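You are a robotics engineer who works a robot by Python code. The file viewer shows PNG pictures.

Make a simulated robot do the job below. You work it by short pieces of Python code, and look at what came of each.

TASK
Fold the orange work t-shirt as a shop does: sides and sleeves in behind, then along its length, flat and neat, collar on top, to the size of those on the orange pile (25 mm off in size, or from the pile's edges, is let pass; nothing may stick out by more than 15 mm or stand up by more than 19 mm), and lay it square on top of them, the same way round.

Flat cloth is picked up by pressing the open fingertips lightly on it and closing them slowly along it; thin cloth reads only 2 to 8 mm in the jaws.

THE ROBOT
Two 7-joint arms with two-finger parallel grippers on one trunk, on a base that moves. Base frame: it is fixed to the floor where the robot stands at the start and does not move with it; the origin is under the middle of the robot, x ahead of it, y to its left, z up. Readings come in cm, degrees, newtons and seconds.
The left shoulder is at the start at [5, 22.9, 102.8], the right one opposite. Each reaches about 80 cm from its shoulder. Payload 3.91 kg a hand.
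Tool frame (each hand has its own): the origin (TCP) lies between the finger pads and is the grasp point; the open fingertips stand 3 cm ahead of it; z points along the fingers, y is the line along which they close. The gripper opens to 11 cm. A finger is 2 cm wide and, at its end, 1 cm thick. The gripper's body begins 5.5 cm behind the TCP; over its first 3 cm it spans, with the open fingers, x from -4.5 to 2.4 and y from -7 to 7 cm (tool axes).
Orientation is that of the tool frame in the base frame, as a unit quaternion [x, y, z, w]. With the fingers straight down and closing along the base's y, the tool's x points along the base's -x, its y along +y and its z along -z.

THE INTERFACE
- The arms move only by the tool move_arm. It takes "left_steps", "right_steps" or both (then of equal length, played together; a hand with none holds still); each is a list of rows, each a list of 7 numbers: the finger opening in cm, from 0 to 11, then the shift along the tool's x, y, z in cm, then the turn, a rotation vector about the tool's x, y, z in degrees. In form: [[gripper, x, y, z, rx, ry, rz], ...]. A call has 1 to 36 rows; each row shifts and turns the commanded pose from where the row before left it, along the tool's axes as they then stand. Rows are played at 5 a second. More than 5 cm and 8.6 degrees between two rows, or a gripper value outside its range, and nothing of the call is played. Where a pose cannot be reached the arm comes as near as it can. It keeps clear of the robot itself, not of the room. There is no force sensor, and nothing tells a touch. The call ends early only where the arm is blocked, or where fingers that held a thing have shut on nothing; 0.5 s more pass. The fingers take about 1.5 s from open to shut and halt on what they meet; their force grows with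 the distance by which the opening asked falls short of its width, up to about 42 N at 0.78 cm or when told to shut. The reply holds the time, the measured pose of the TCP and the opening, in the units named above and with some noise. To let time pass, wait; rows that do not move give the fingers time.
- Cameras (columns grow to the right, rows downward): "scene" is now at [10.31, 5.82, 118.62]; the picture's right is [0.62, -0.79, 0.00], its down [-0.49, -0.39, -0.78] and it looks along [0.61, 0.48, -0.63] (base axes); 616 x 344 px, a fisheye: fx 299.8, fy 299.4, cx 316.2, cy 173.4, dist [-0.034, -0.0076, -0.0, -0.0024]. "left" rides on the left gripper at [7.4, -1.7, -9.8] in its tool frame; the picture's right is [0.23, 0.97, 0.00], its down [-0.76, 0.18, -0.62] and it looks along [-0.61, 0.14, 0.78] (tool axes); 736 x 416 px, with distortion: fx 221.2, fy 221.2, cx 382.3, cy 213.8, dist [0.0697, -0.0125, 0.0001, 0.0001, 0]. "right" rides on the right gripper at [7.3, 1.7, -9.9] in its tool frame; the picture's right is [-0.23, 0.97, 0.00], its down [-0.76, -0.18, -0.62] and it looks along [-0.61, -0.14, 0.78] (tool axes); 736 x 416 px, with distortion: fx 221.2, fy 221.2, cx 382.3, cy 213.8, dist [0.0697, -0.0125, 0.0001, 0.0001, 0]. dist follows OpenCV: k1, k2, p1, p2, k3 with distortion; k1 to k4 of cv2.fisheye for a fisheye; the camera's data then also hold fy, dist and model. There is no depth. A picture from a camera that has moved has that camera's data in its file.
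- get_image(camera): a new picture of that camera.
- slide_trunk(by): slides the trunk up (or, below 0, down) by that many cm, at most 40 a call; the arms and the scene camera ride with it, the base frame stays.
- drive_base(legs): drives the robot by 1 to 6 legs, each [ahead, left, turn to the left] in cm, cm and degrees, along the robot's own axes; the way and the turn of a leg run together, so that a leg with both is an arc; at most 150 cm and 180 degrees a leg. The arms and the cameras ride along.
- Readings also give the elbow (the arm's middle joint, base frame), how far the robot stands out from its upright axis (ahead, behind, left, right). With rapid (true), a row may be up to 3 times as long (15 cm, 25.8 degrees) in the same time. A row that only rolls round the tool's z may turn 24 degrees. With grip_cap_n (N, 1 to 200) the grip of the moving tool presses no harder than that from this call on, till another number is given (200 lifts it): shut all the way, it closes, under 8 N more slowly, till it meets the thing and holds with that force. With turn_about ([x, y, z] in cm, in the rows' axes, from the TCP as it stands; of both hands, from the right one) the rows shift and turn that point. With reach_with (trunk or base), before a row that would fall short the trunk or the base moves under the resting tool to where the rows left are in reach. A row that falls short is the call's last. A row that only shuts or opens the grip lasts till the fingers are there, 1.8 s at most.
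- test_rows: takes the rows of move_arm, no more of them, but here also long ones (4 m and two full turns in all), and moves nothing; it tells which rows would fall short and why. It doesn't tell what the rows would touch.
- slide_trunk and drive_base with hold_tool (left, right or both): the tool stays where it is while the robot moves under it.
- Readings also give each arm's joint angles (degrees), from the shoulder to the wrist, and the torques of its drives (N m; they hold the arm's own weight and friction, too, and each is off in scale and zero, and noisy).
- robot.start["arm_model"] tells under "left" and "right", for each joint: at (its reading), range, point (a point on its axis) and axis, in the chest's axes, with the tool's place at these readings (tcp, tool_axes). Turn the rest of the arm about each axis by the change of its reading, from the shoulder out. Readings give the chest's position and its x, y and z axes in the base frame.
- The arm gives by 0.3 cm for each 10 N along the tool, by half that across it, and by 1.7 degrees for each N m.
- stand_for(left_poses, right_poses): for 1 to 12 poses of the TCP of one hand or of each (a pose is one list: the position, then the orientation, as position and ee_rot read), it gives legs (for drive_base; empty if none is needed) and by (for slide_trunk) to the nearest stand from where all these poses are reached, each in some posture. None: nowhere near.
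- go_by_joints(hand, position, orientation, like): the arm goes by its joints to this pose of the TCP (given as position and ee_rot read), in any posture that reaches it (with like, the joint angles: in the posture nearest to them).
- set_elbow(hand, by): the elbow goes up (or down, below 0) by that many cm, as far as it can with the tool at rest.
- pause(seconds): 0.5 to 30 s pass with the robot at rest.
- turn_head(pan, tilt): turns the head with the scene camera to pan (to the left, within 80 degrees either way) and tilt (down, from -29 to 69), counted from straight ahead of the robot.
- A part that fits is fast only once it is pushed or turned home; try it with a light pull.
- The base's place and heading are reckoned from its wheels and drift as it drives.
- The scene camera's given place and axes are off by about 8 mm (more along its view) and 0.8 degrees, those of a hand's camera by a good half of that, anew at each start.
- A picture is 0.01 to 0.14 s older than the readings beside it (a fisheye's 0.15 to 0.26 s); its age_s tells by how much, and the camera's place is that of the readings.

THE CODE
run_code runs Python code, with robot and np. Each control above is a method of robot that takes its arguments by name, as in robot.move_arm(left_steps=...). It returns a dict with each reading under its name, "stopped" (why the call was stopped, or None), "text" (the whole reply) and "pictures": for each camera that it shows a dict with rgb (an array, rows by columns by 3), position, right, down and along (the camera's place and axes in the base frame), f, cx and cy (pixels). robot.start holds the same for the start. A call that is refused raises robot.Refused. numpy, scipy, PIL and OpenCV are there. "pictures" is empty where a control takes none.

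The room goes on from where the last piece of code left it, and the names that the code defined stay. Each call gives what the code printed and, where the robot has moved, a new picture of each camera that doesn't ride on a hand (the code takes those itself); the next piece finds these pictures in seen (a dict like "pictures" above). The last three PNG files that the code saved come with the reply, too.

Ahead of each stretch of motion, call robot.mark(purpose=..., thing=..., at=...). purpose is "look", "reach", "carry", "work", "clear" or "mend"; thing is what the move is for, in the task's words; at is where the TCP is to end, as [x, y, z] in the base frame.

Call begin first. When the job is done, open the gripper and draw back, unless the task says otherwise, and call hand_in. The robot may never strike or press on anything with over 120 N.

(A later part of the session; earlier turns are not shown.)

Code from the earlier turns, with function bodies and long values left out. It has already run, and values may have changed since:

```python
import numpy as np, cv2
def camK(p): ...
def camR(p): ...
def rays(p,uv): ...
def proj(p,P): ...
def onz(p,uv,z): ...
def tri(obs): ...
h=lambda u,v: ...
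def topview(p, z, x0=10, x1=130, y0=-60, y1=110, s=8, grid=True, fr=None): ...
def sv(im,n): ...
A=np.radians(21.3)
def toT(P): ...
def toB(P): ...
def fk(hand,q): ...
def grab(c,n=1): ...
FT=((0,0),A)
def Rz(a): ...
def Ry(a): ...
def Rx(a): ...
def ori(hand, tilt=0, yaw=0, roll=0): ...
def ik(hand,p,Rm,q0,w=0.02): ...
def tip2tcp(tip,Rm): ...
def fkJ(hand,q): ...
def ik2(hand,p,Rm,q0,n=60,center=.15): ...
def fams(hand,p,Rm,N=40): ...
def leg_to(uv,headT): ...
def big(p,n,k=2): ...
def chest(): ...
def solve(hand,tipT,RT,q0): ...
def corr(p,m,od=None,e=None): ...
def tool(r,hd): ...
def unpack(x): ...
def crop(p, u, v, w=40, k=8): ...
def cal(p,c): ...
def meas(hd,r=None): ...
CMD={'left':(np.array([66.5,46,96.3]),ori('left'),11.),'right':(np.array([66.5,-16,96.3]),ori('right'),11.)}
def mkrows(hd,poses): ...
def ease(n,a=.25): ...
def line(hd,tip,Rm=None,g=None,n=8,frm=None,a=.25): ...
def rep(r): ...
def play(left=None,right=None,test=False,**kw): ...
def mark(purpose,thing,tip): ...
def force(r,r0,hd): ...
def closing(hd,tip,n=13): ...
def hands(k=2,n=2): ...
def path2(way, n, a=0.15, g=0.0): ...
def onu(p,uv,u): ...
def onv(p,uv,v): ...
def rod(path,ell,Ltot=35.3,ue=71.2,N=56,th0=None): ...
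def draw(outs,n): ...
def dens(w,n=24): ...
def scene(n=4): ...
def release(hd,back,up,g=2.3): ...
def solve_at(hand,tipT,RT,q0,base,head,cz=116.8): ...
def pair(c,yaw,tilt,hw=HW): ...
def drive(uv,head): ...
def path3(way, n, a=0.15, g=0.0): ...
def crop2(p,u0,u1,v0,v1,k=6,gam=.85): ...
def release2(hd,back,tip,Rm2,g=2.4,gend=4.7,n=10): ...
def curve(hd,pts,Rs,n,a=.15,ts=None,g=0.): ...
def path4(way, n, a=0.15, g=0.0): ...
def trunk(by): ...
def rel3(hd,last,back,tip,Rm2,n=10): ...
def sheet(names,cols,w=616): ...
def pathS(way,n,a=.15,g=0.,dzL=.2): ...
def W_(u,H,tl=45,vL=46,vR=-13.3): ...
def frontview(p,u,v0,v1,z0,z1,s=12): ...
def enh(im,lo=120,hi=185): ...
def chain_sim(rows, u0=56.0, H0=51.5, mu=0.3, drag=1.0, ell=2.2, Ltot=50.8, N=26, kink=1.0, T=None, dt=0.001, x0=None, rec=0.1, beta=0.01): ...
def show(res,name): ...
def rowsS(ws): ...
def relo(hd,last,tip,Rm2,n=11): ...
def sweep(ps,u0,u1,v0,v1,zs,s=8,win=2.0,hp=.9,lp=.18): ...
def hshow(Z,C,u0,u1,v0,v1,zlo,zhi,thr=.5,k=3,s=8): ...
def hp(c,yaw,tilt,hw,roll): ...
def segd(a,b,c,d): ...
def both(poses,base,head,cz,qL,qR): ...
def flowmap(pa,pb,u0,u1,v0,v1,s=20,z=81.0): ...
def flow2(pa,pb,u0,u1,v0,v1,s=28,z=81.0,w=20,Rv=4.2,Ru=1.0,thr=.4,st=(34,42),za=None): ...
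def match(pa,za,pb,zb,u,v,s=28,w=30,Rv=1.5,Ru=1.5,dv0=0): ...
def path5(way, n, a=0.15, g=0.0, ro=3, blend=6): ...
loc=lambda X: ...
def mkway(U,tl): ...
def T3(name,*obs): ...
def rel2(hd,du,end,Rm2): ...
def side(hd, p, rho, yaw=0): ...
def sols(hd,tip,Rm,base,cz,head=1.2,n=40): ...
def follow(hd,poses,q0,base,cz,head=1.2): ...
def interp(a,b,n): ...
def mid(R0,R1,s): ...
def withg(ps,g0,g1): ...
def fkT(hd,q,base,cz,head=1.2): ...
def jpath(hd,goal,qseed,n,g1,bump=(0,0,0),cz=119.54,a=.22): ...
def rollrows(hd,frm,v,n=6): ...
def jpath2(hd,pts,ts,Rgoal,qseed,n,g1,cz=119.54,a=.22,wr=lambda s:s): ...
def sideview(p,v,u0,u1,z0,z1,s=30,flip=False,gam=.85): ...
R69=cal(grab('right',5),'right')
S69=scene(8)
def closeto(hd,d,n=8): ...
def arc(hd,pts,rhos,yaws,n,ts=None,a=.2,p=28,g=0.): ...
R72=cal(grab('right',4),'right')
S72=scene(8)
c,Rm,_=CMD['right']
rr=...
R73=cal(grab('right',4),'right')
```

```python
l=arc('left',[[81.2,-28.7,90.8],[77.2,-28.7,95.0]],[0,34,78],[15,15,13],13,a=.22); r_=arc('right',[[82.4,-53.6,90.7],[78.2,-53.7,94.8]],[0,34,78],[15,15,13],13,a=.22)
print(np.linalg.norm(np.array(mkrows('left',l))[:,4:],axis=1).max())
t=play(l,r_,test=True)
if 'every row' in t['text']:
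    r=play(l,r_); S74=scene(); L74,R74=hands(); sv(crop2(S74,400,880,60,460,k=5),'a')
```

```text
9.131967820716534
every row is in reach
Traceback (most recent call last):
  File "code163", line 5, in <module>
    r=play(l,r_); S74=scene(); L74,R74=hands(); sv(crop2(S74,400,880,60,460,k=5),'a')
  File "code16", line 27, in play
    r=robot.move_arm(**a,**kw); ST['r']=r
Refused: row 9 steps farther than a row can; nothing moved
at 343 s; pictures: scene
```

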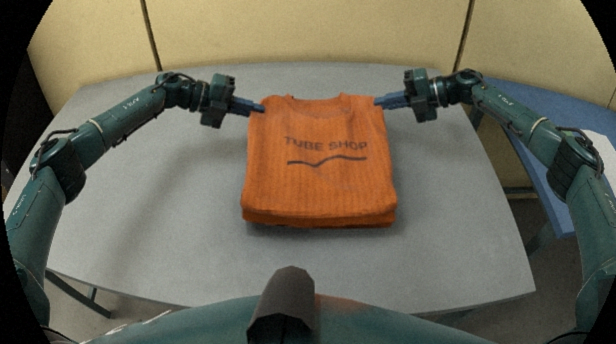

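```python
def okrows(l,r_):
    ok=True
    for hd,ps in (('left',l),('right',r_)):
        if ps is None: continue
        M_=np.array(mkrows(hd,ps)); a,b=np.linalg.norm(M_[:,1:4],axis=1).max(),np.linalg.norm(M_[:,4:],axis=1).max()
        print(hd,len(ps),'max step',round(a,2),round(b,2)); ok&=(a<4.95 and b<8.55 and len(ps)<=36)
    return ok and 'every row' in play(l,r_,test=True)['text']
l=arc('left',[[81.2,-28.7,90.8],[77.2,-28.7,95.0]],[0,34,78],[15,15,13],15,a=.22); r_=arc('right',[[82.4,-53.6,90.7],[78.2,-53.7,94.8]],[0,34,78],[15,15,13],15,a=.22)
if okrows(l,r_):
    r=play(l,r_); S74=scene(); L74,R74=hands(); sv(crop2(S74,400,880,60,460,k=5),'a')
```

```text
left 15 max step 1.08 8.08
right 15 max step 1.09 8.08
every row is in reach
t 346.0 stopped None chest z 112.07
  left tip [ 77.5  -28.39  94.92] err [ 0.3   0.31 -0.08] rot [-0.2 -0.2 -0.4] g 0.34 q [73, 42, -74, 73, -48, 56, -57] tq [15.57, 0.52, 6.9, 0.52, 0.8, -0.24, -0.13]
  right tip [ 78.34 -53.25  94.81] err [0.14 0.45 0.01] rot [ 0.1 -0.6  0.2] g 0.25 q [72, 47, -74, 73, -46, 55, -58] tq [13.93, 1.71, 6.13, 0.63, 0.57, -0.38, 0.05]
at 347 s; pictures: scene, l.png, r.png, a.png
```

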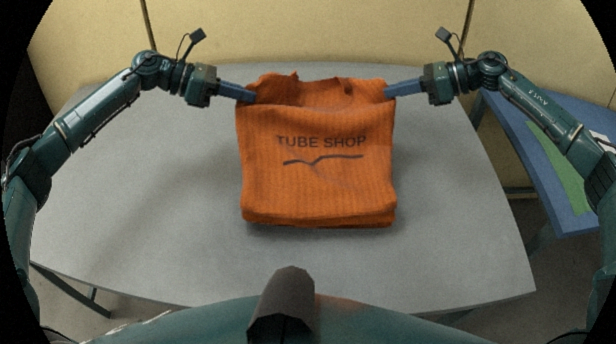

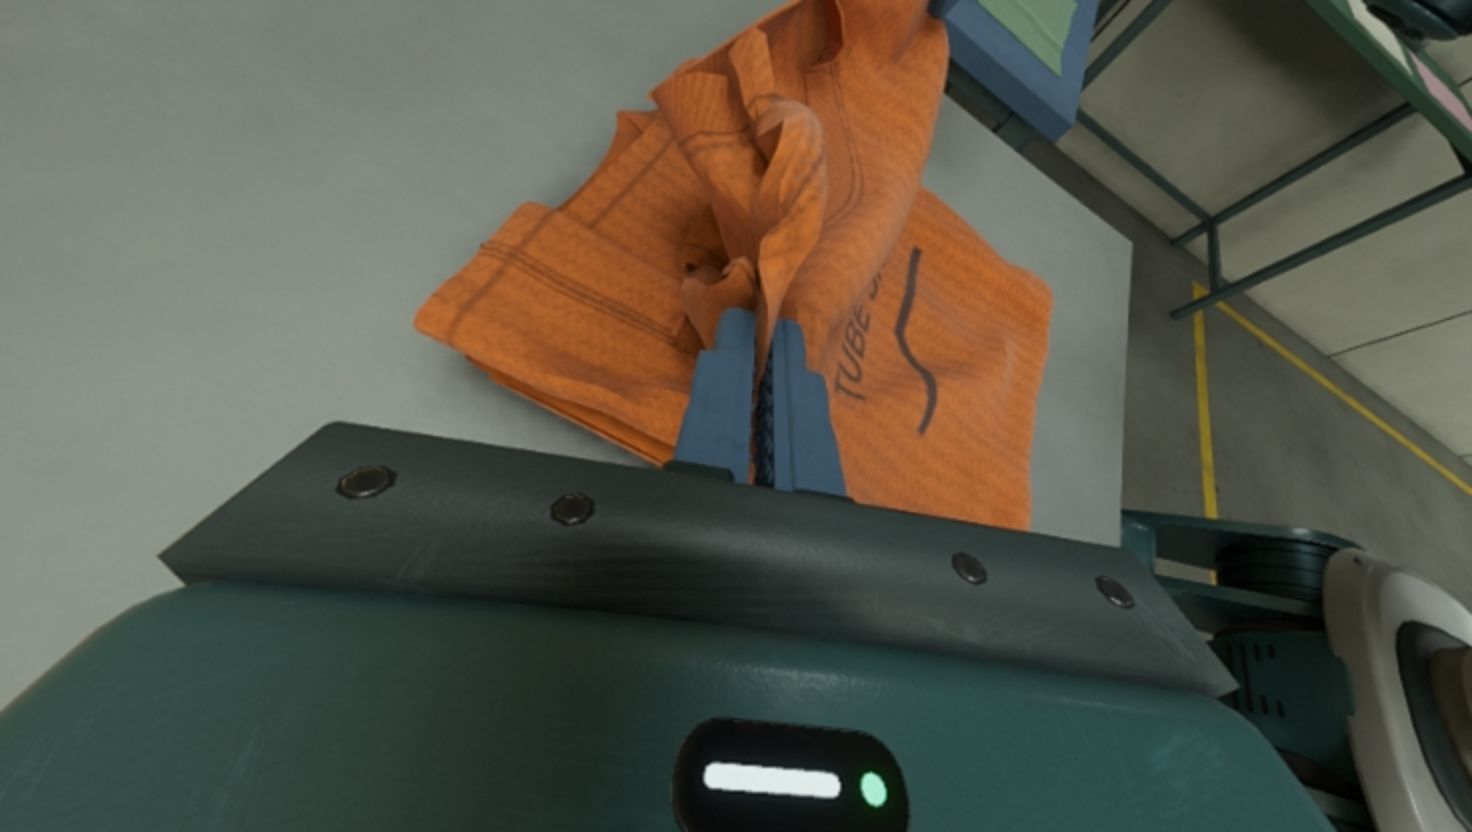

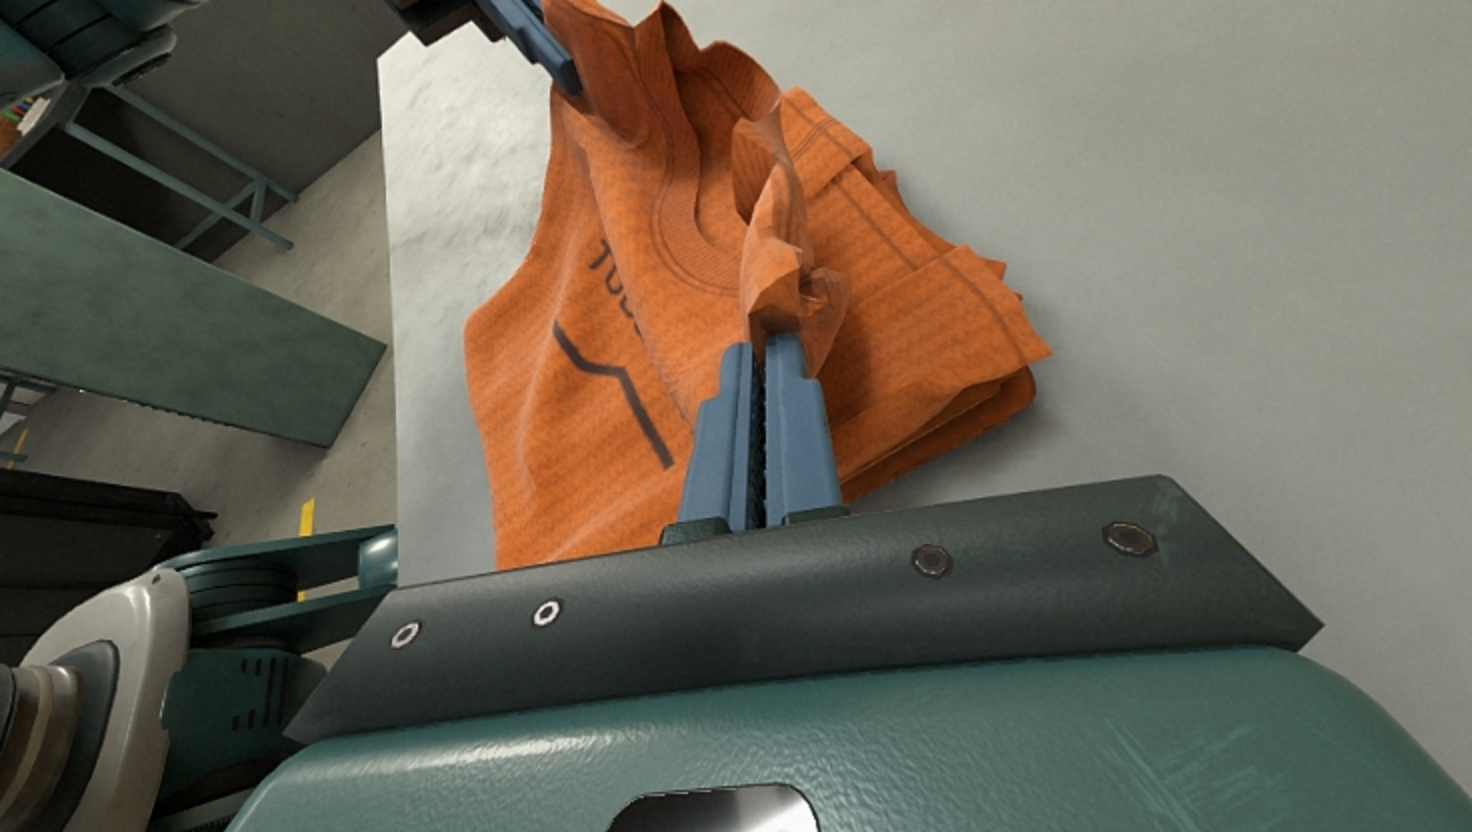

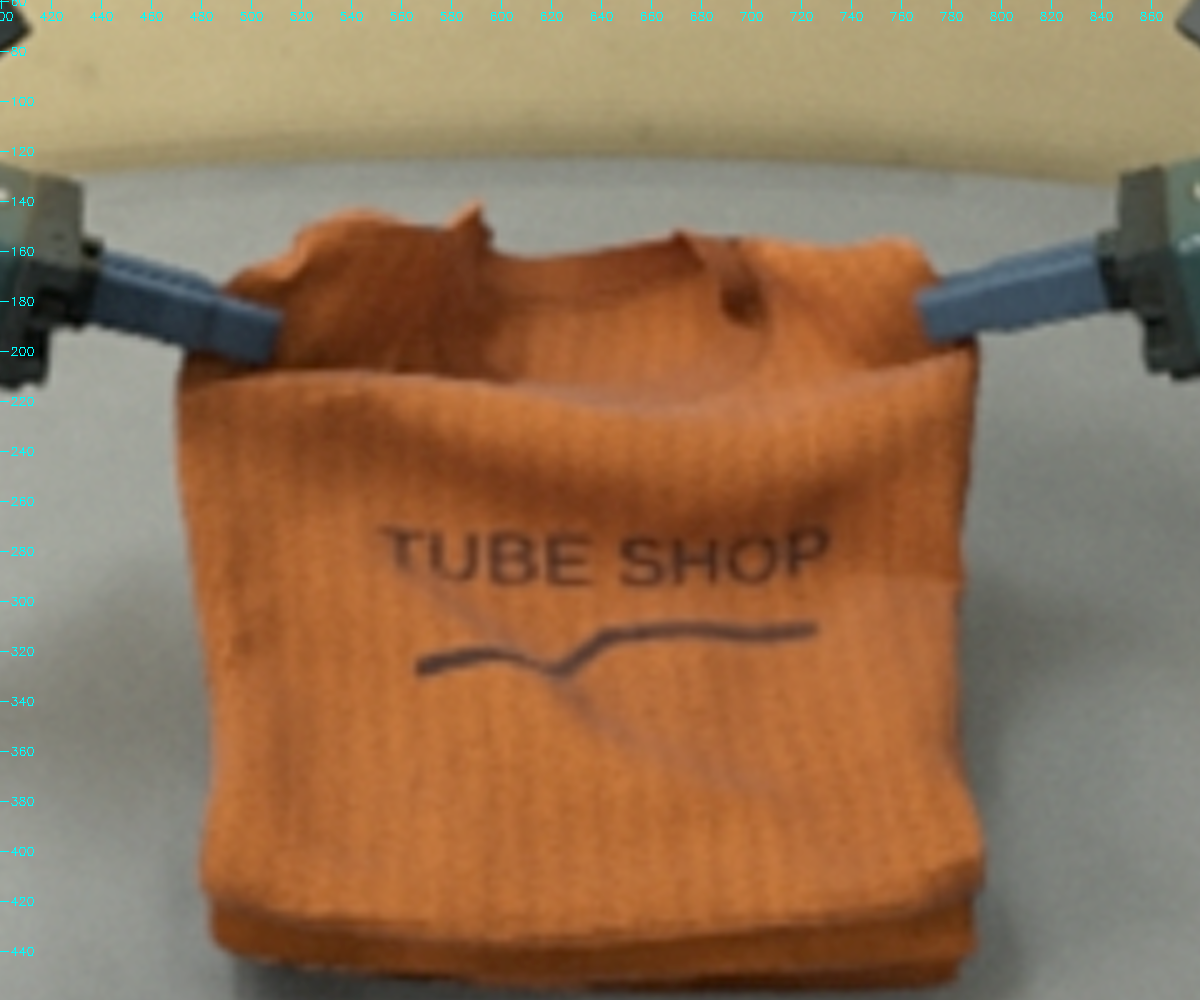

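```python
l=arc('left',[[70.5,-28.5,99.0],[62.5,-28.4,97.0],[56.5,-28.4,91.5]],[78,112,150,176],[13,9,4,0],21,a=.2); r_=arc('right',[[70.5,-53.8,99.2],[62,-53.9,97.0],[55.3,-53.9,91.0]],[78,112,150,176],[13,9,4,0],21,a=.2)
if okrows(l,r_):
    r=play(l,r_); S75=scene(8); L75,R75=hands(); sv(crop2(S75,400,880,130,530,k=6),'a')
```

```text
left 21 max step 1.52 7.67
right 21 max step 1.63 7.67
every row is in reach
t 352.0 stopped None chest z 112.13
  left tip [ 56.81 -27.96  91.26] err [ 0.31  0.44 -0.24] rot [-0.  -0.4 -0.4] g 0.34 q [46, 65, -58, 114, -54, 53, -155] tq [9.48, 4.26, 5.89, 1.94, 0.63, -0.39, -0.08]
  right tip [ 55.44 -53.46  90.69] err [ 0.14  0.44 -0.31] rot [ 0.2 -1.   0.1] g 0.25 q [44, 74, -60, 118, -49, 48, -160] tq [7.41, 5.16, 5.23, 0.92, 0.49, -0.23, 0.09]
at 352 s; pictures: scene, l.png, r.png, a.png
```

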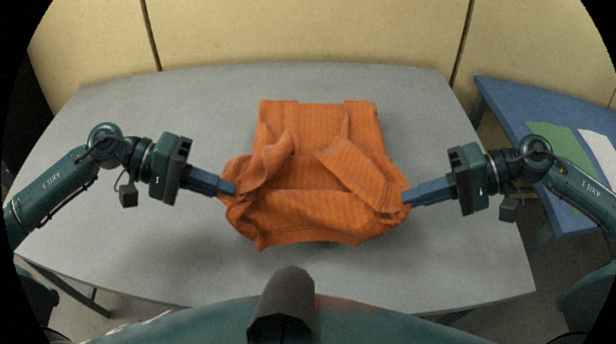

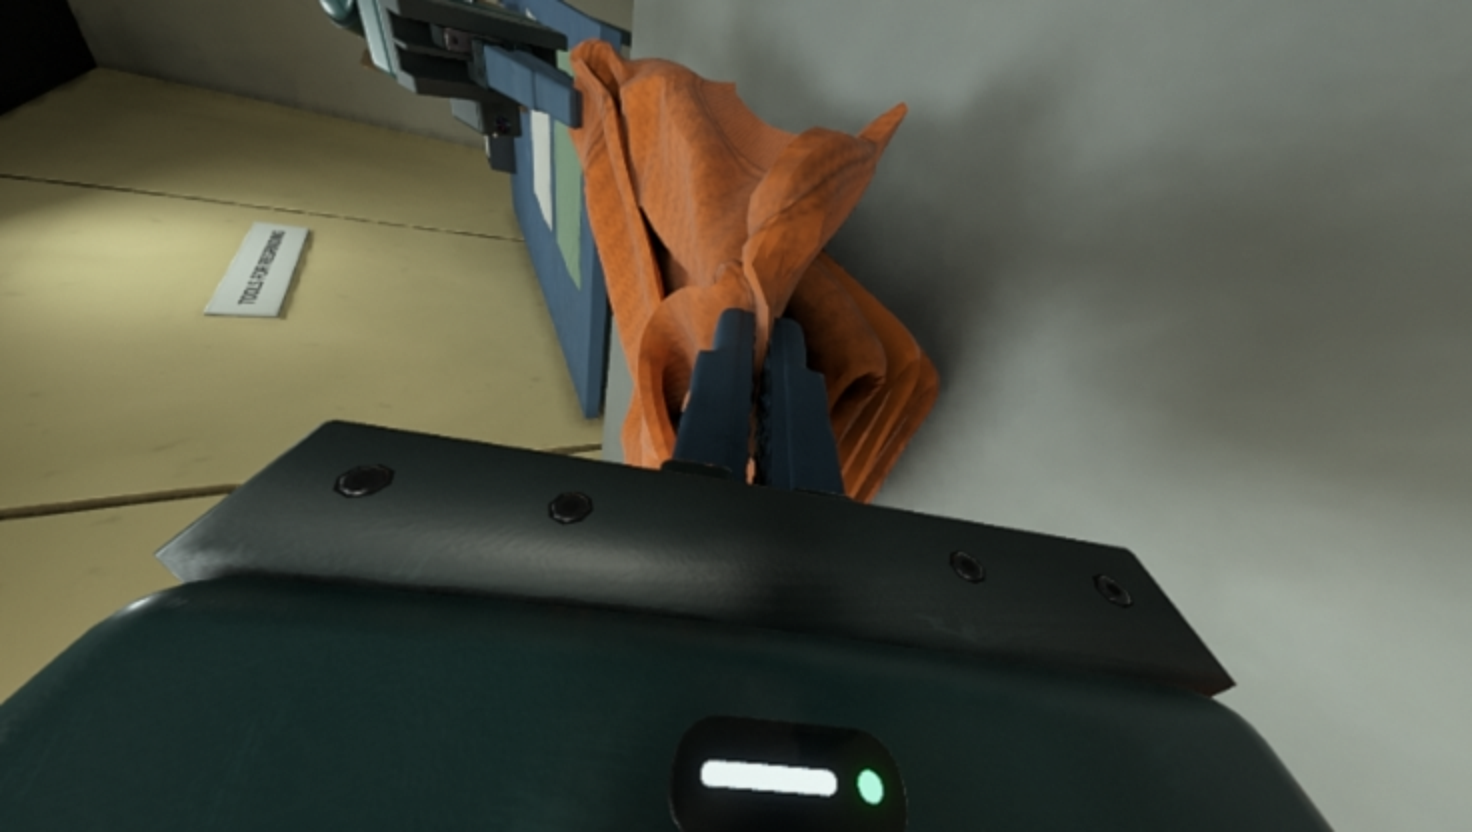

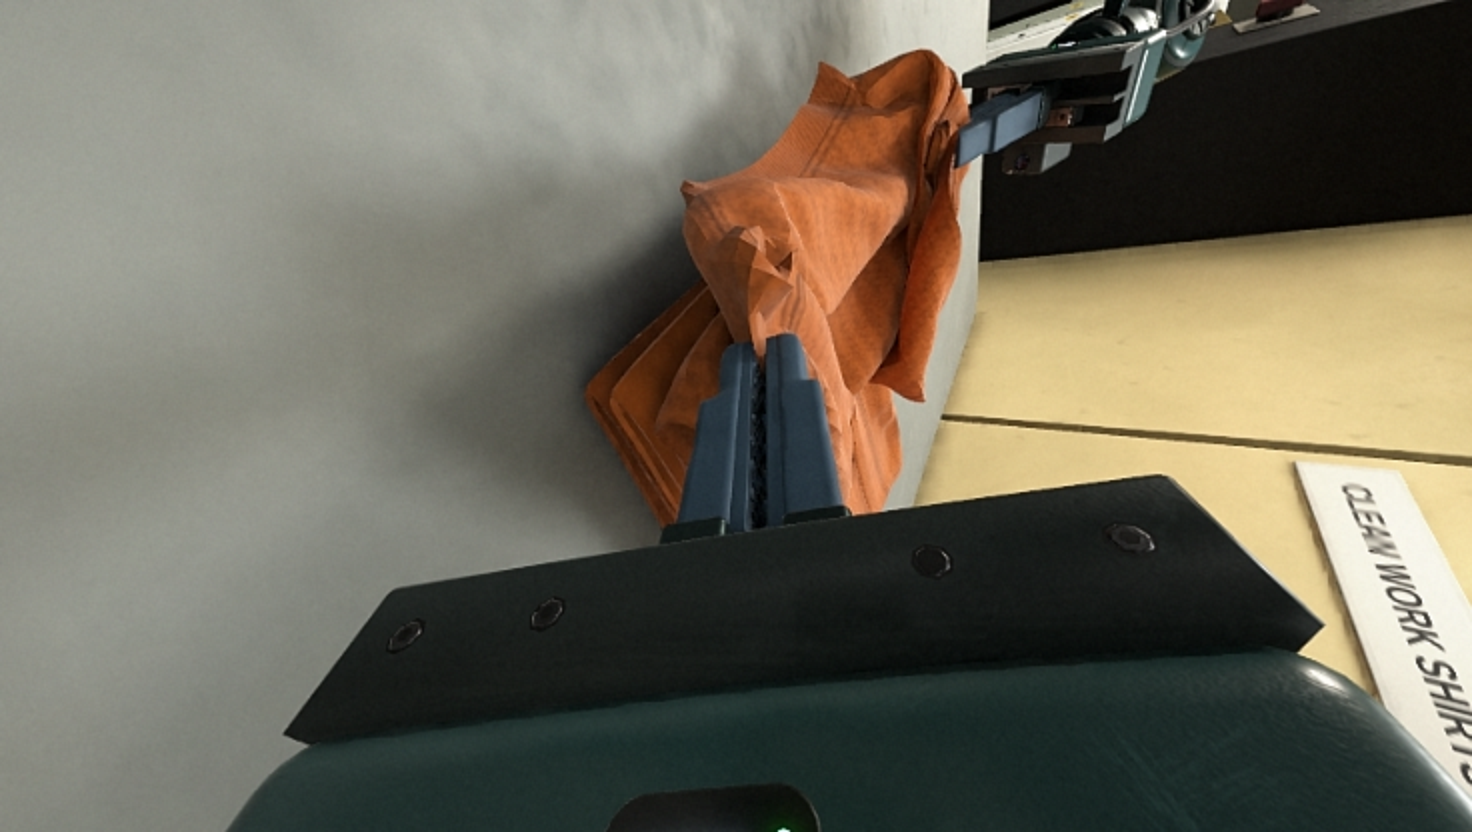

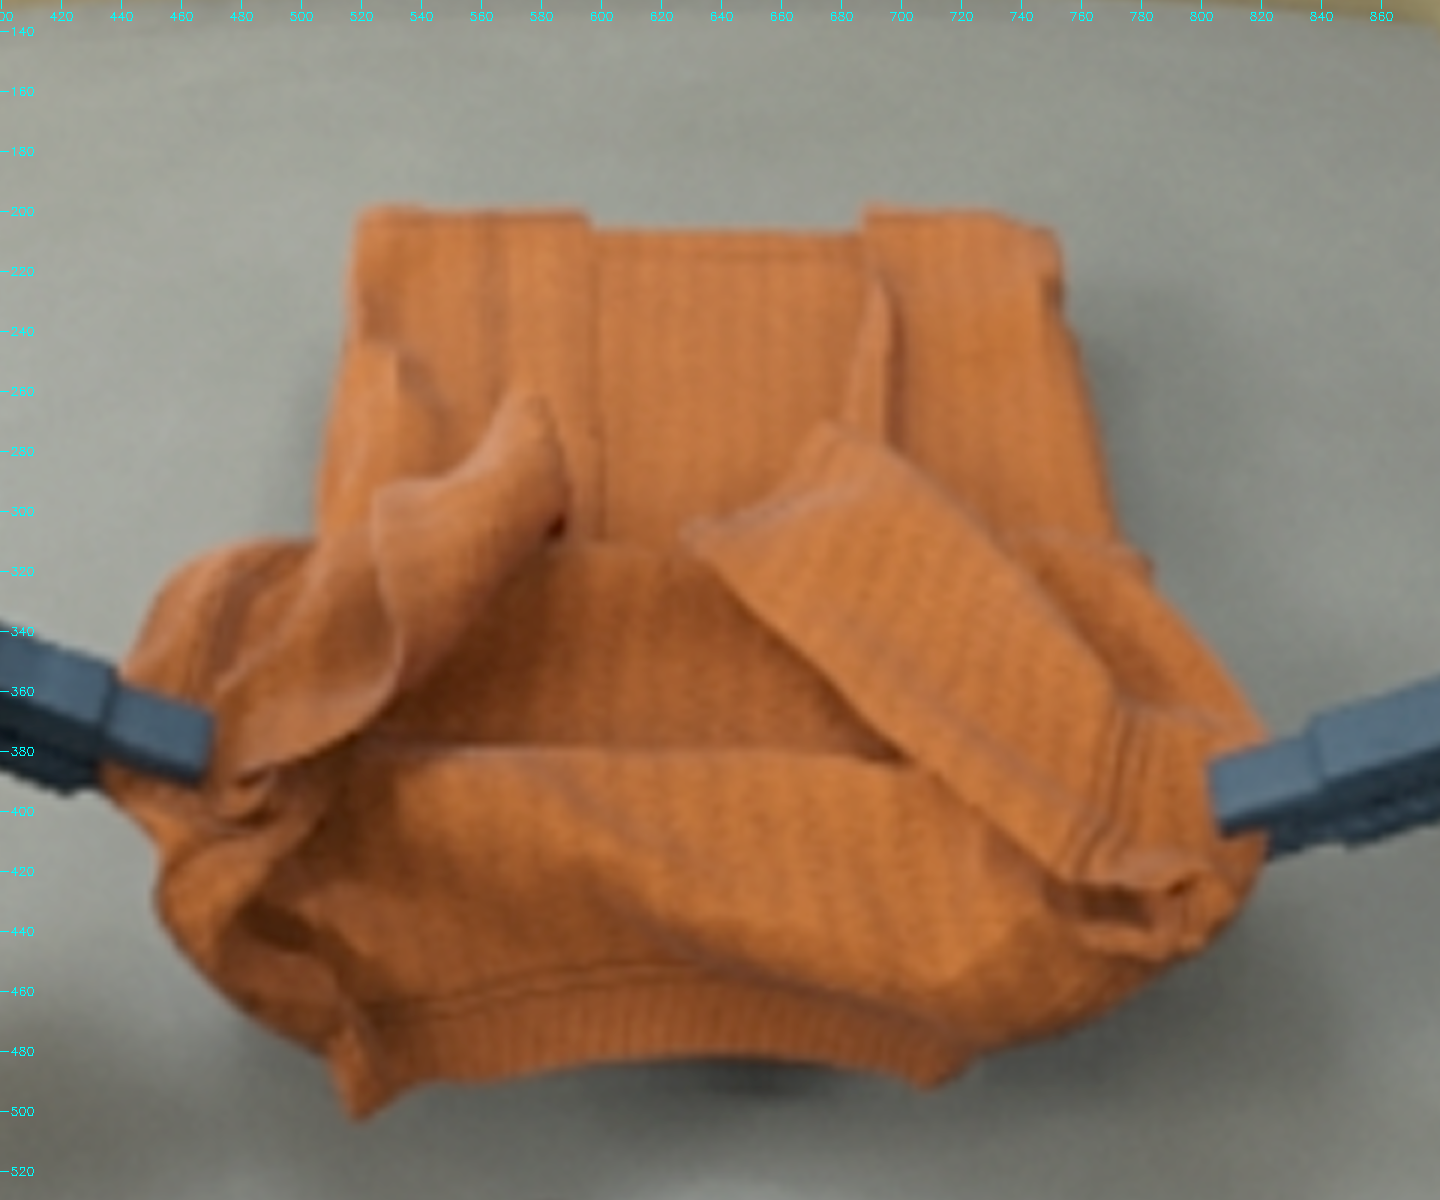

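```python
L75=cal(grab('left',5),'left'); R75=cal(grab('right',5),'right'); S75=scene(12)
sv(crop2(S75,420,660,230,520,k=9,gam=.8),'a')
def upright(p,ctr,fov=50,W=1300,H=900,gam=.75):
    o=toT(p['position']); f=np.array(ctr,float)-o; f/=np.linalg.norm(f); rt=np.cross(f,[0,0,1]); rt/=np.linalg.norm(rt); dn=np.cross(f,rt)
    F=W/2/np.tan(np.radians(fov/2)); x,y=np.meshgrid(np.arange(W)-W/2,np.arange(H)-H/2)
    D=f+x.reshape(-1,1)/F*rt+y.reshape(-1,1)/F*dn; uv=proj(p,(o+D*20)@Rz(np.degrees(A)).T).astype(np.float32)
    im=cv2.remap(np.ascontiguousarray(p['rgb']),uv[:,0].reshape(H,W),uv[:,1].reshape(H,W),cv2.INTER_CUBIC)
    im=np.clip((im/255.)**gam*255,0,255).astype(np.uint8)
    def back(x,y): 
        q=proj(p,((o+(f+(x-W/2)/F*rt+(y-H/2)/F*dn)*20)@Rz(np.degrees(A)).T))[0]; return (q[0]*2+.5,q[1]*2+.5)
    return im,back
iL,bL=upright(L75,[58,-36,89],75); iR,bR=upright(R75,[60,-40,89],65); sv(iL,'b'); sv(iR,'c'); print(toT(L75['position']),toT(R75['position']))
```

```text
[ 50.4  -17.43  98.6 ] [ 48.38 -63.68  98.18]
at 352 s; pictures: a.png, b.png, c.png
```

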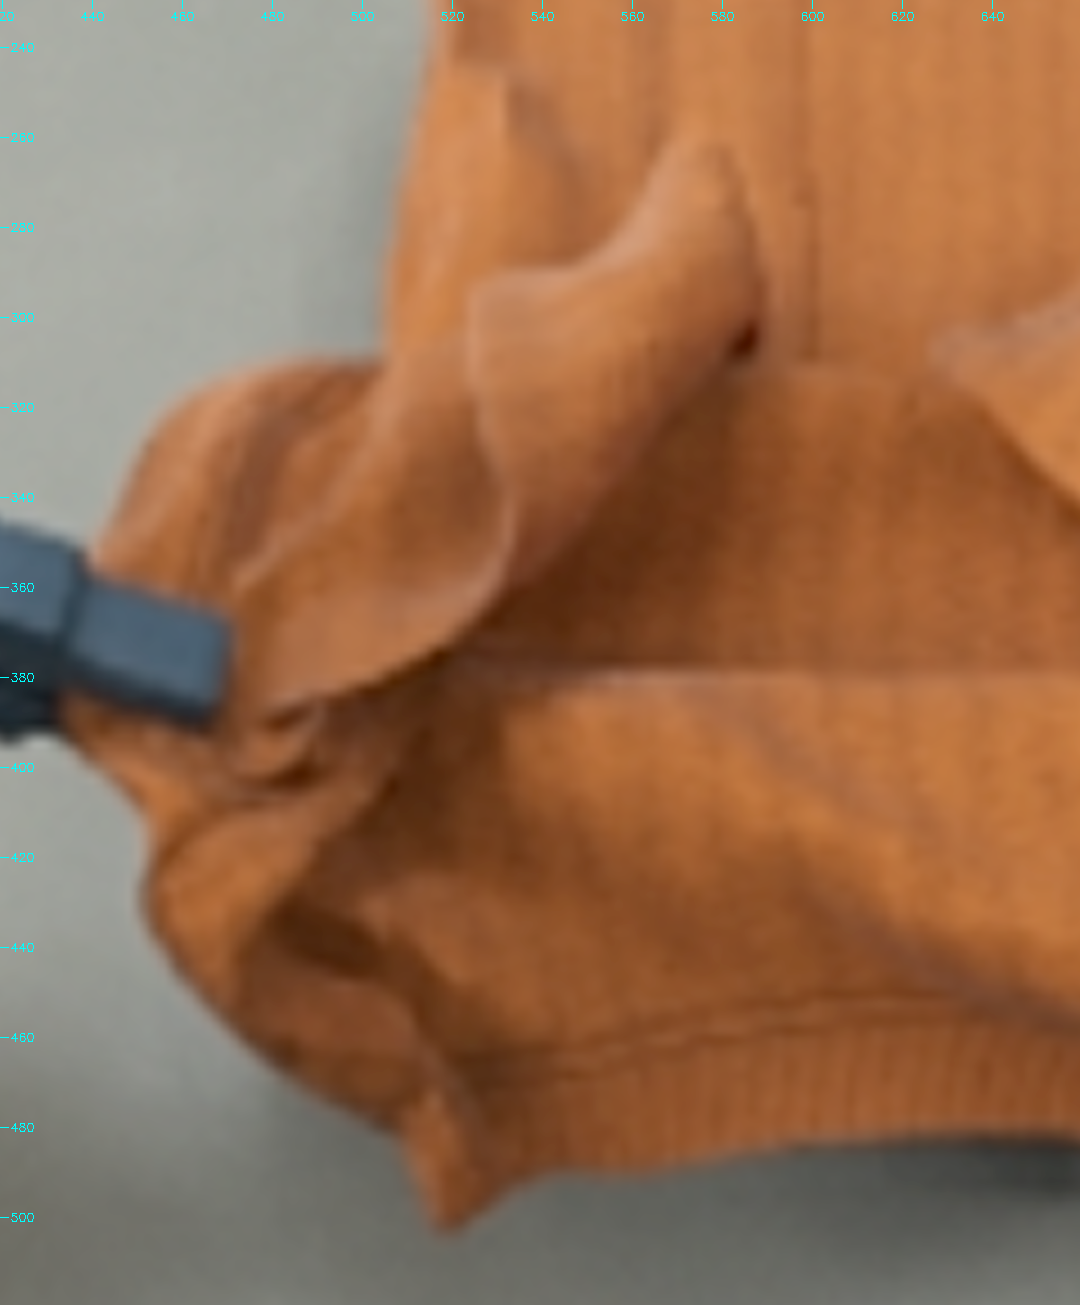

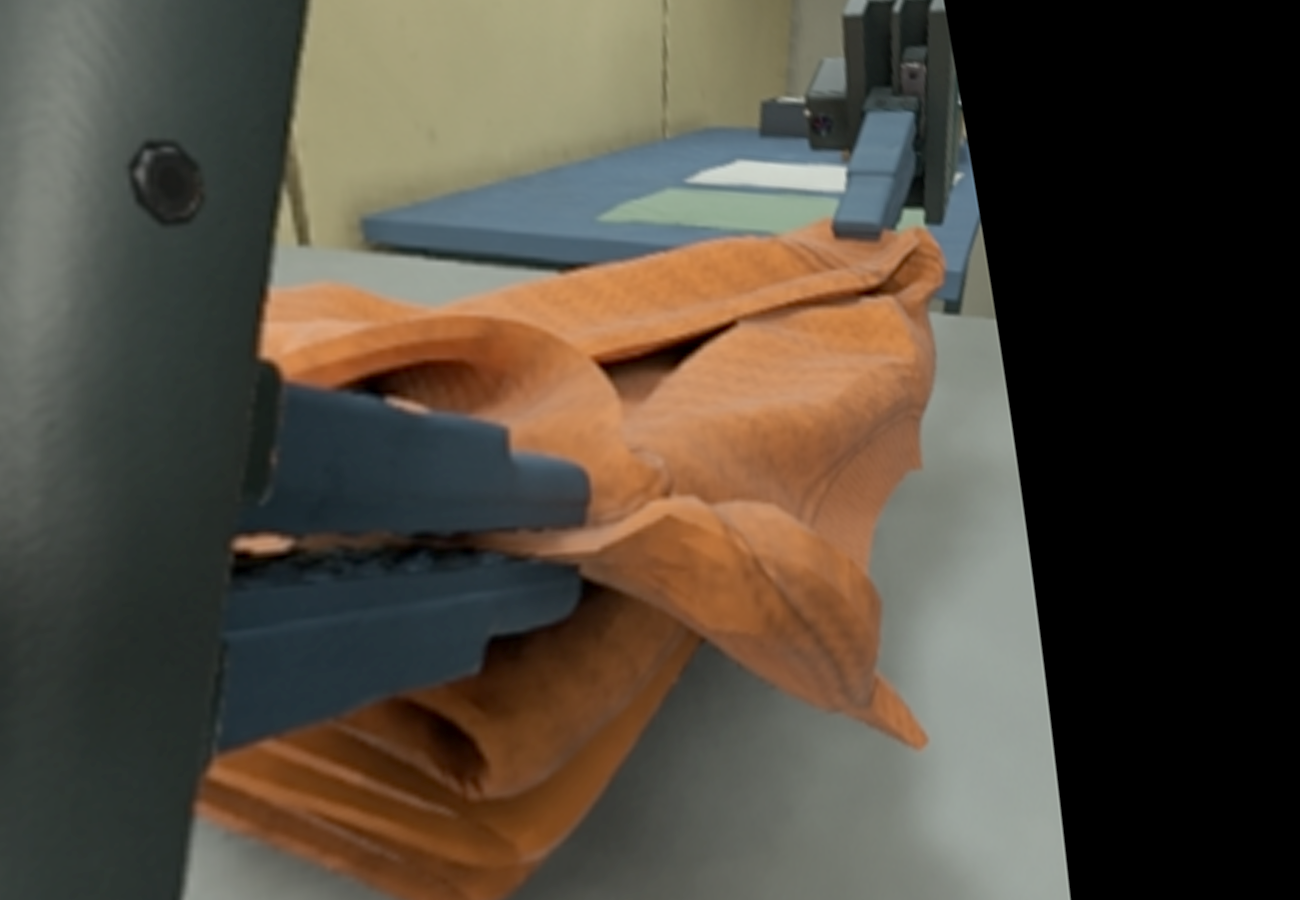

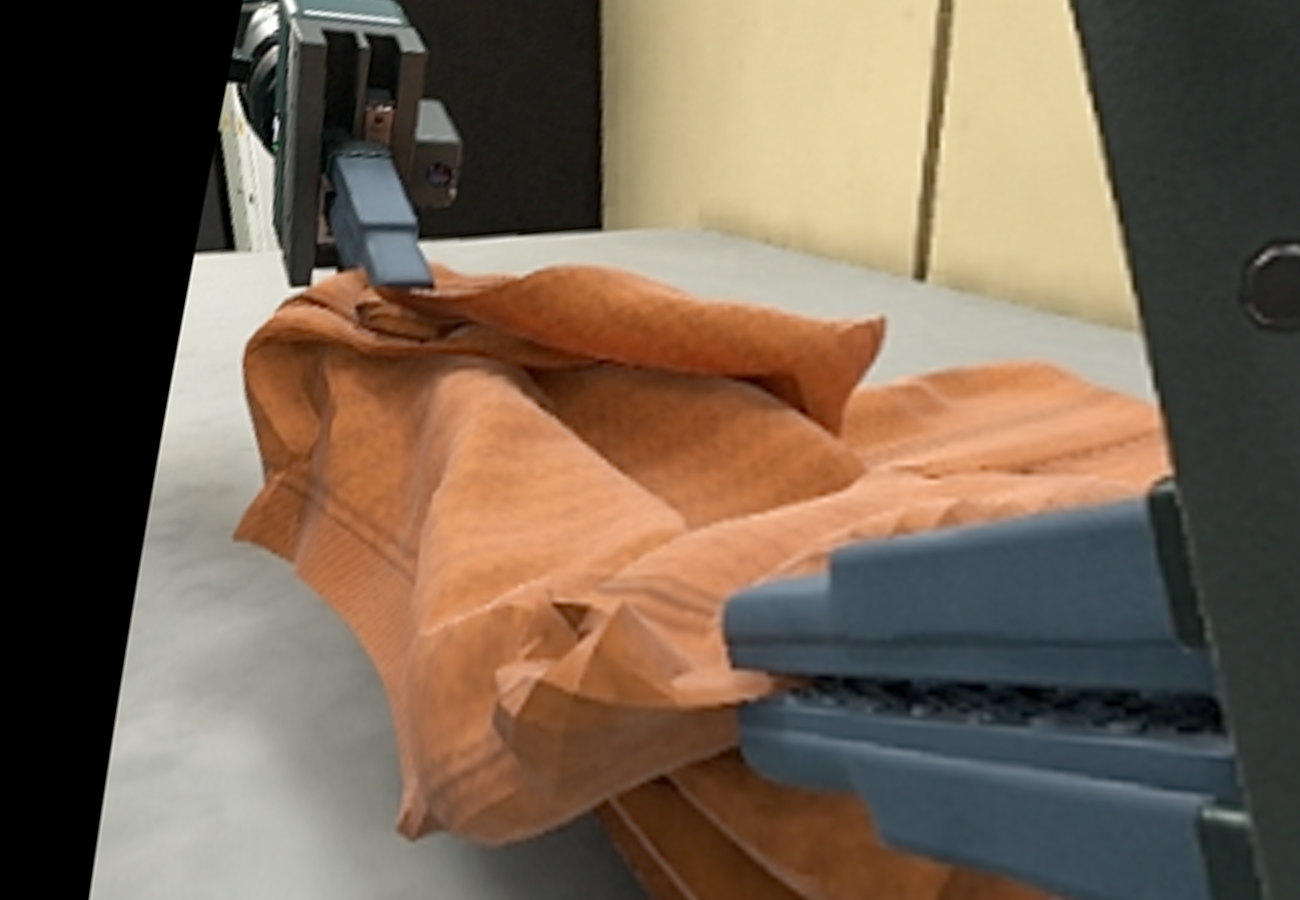

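```python
T3('L collar tip',(S75,(519,502)),(L75,(905,104)),(R75,(821,62)))
T3('R collar tip',(S75,(711,492)),(L75,(735,83)),(R75,(683,185)))
T3('L cuff far corner',(S75,(578,262)),(R75,bR(885,317)))
T3('L cuff low',(S75,(587,305)),(R75,bR(838,436)))
T3('L cuff top corner',(S75,(525,295)),(R75,bR(730,302)))
T3('L crest',(S75,(533,350)),(R75,bR(570,266)),(L75,bL(480,318)))
T3('R shoulder point',(S75,(753,424)),(L75,bL(868,287)))
T3('R sleeve top edge',(S75,(703,386)),(L75,bL(735,324)))
print([toT(onz(S75,[h(*q)],z))[0].round(1) for q,z in [((628,308),88),((678,272),87),((520,200),84.8),((750,208),84.8),((640,312),88.5),((640,380),89)]])
print([toT(onz(S75,[h(*q)],z))[0].round(1) for q,z in [((434,385),92.5),((822,400),91.3)]])
sv(topview(S75,88,44,96,-66,-14,s=20,fr=FT),'a')
```

```text
L collar tip [ 49.8 -32.1  85.3] [0.04, 0.27, 0.27]
R collar tip [ 51.5 -46.8  84.5] [0.05, 0.23, 0.18]
L cuff far corner [ 71.3 -35.5  90.7] [0.12, 0.12]
L cuff low [ 69.3 -36.2  87. ] [0.08, 0.08]
L cuff top corner [ 67.3 -31.2  90.7] [0.36, 0.36]
L crest [ 60.2 -32.9  92.7] [1.12, 0.44, 0.7]
R shoulder point [ 54.4 -49.5  90.2] [0.33, 0.33]
R sleeve top edge [ 58.6 -46.1  89.3] [0.27, 0.27]
[array([ 68., -40.,  88.]), array([ 74.1, -44.8,  87. ]), array([ 90. , -26.2,  84.8]), array([ 88.7, -54.2,  84.8]), array([ 67. , -41.1,  88.5]), array([ 59. , -41.2,  89. ])]
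[array([ 55.4, -26.1,  92.5]), array([ 55.4, -54.8,  91.3])]
at 352 s; pictures: a.png
```

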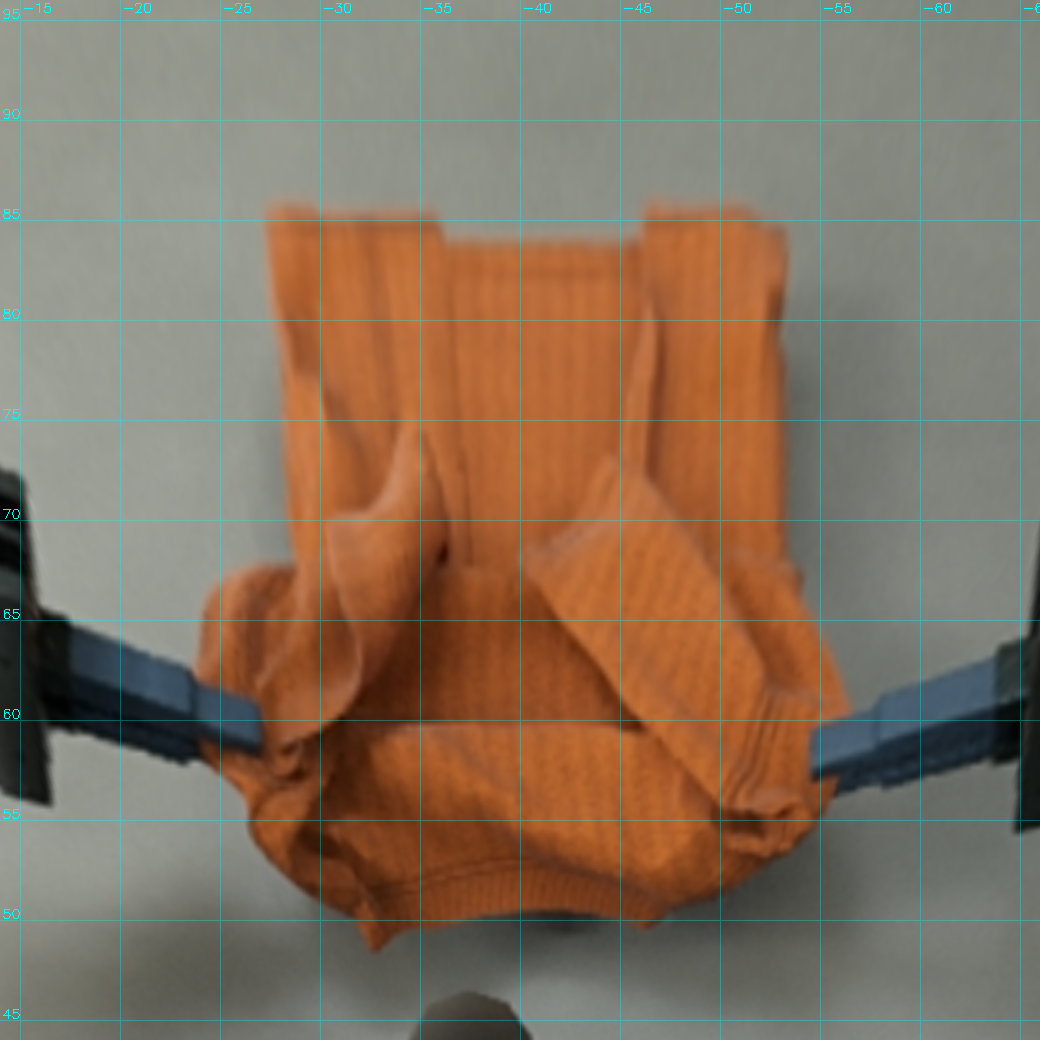

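```python
RL2=side('left',28,180,0); RR2=side('right',28,180,0)
l=line('left',[56.5,-27.9,89.0],RL2,0.,n=5); r_=line('right',[55.3,-54.6,88.6],RR2,0.,n=5)
c=l[-1][0]
l+=[(c+[0,.25,.15],RL2,1.6),(c+[0,.7,.35],RL2,2.4),(c+[0,2,.7],RL2,2.6),(c+[0,3.6,1.1],RL2,2.6),(c+[.8,5.2,1.7],RL2,2.8),(c+[3,6.2,2.6],RL2,3.),(c+[5.8,6.3,3.4],RL2,3.),(c+[8,6.0,3.8],RL2,3.),(c+[9,5.8,4],RL2,3.)]
r_+=[r_[-1]]*(len(l)-len(r_))
if okrows(l,r_):
    mark('mend','left sleeve of the t-shirt',l[-1][0])
    r=play(l,r_); S76=scene(8); L76,R76=hands(); sv(crop2(S76,380,880,170,530,k=6),'a')
```

```text
left 14 max step 2.91 1.05
right 14 max step 0.66 1.05
every row is in reach
t 355.6 stopped None chest z 111.97
  left tip [ 65.88 -21.81  92.82] err [ 0.38  0.29 -0.18] rot [-0.2 -0.4 -0.5] g 3.08 q [54, 57, -56, 88, -49, 71, -166] tq [11.87, 4.08, 6.36, 1.62, 0.88, -0.26, 0.06]
  right tip [ 55.49 -54.17  88.34] err [ 0.19  0.43 -0.26] rot [-0.  -0.6 -0.1] g 0.25 q [41, 73, -60, 116, -49, 48, -168] tq [6.46, 5.64, 5.31, 1.51, 0.53, -0.3, 0.01]
at 356 s; pictures: scene, l.png, r.png, a.png
```

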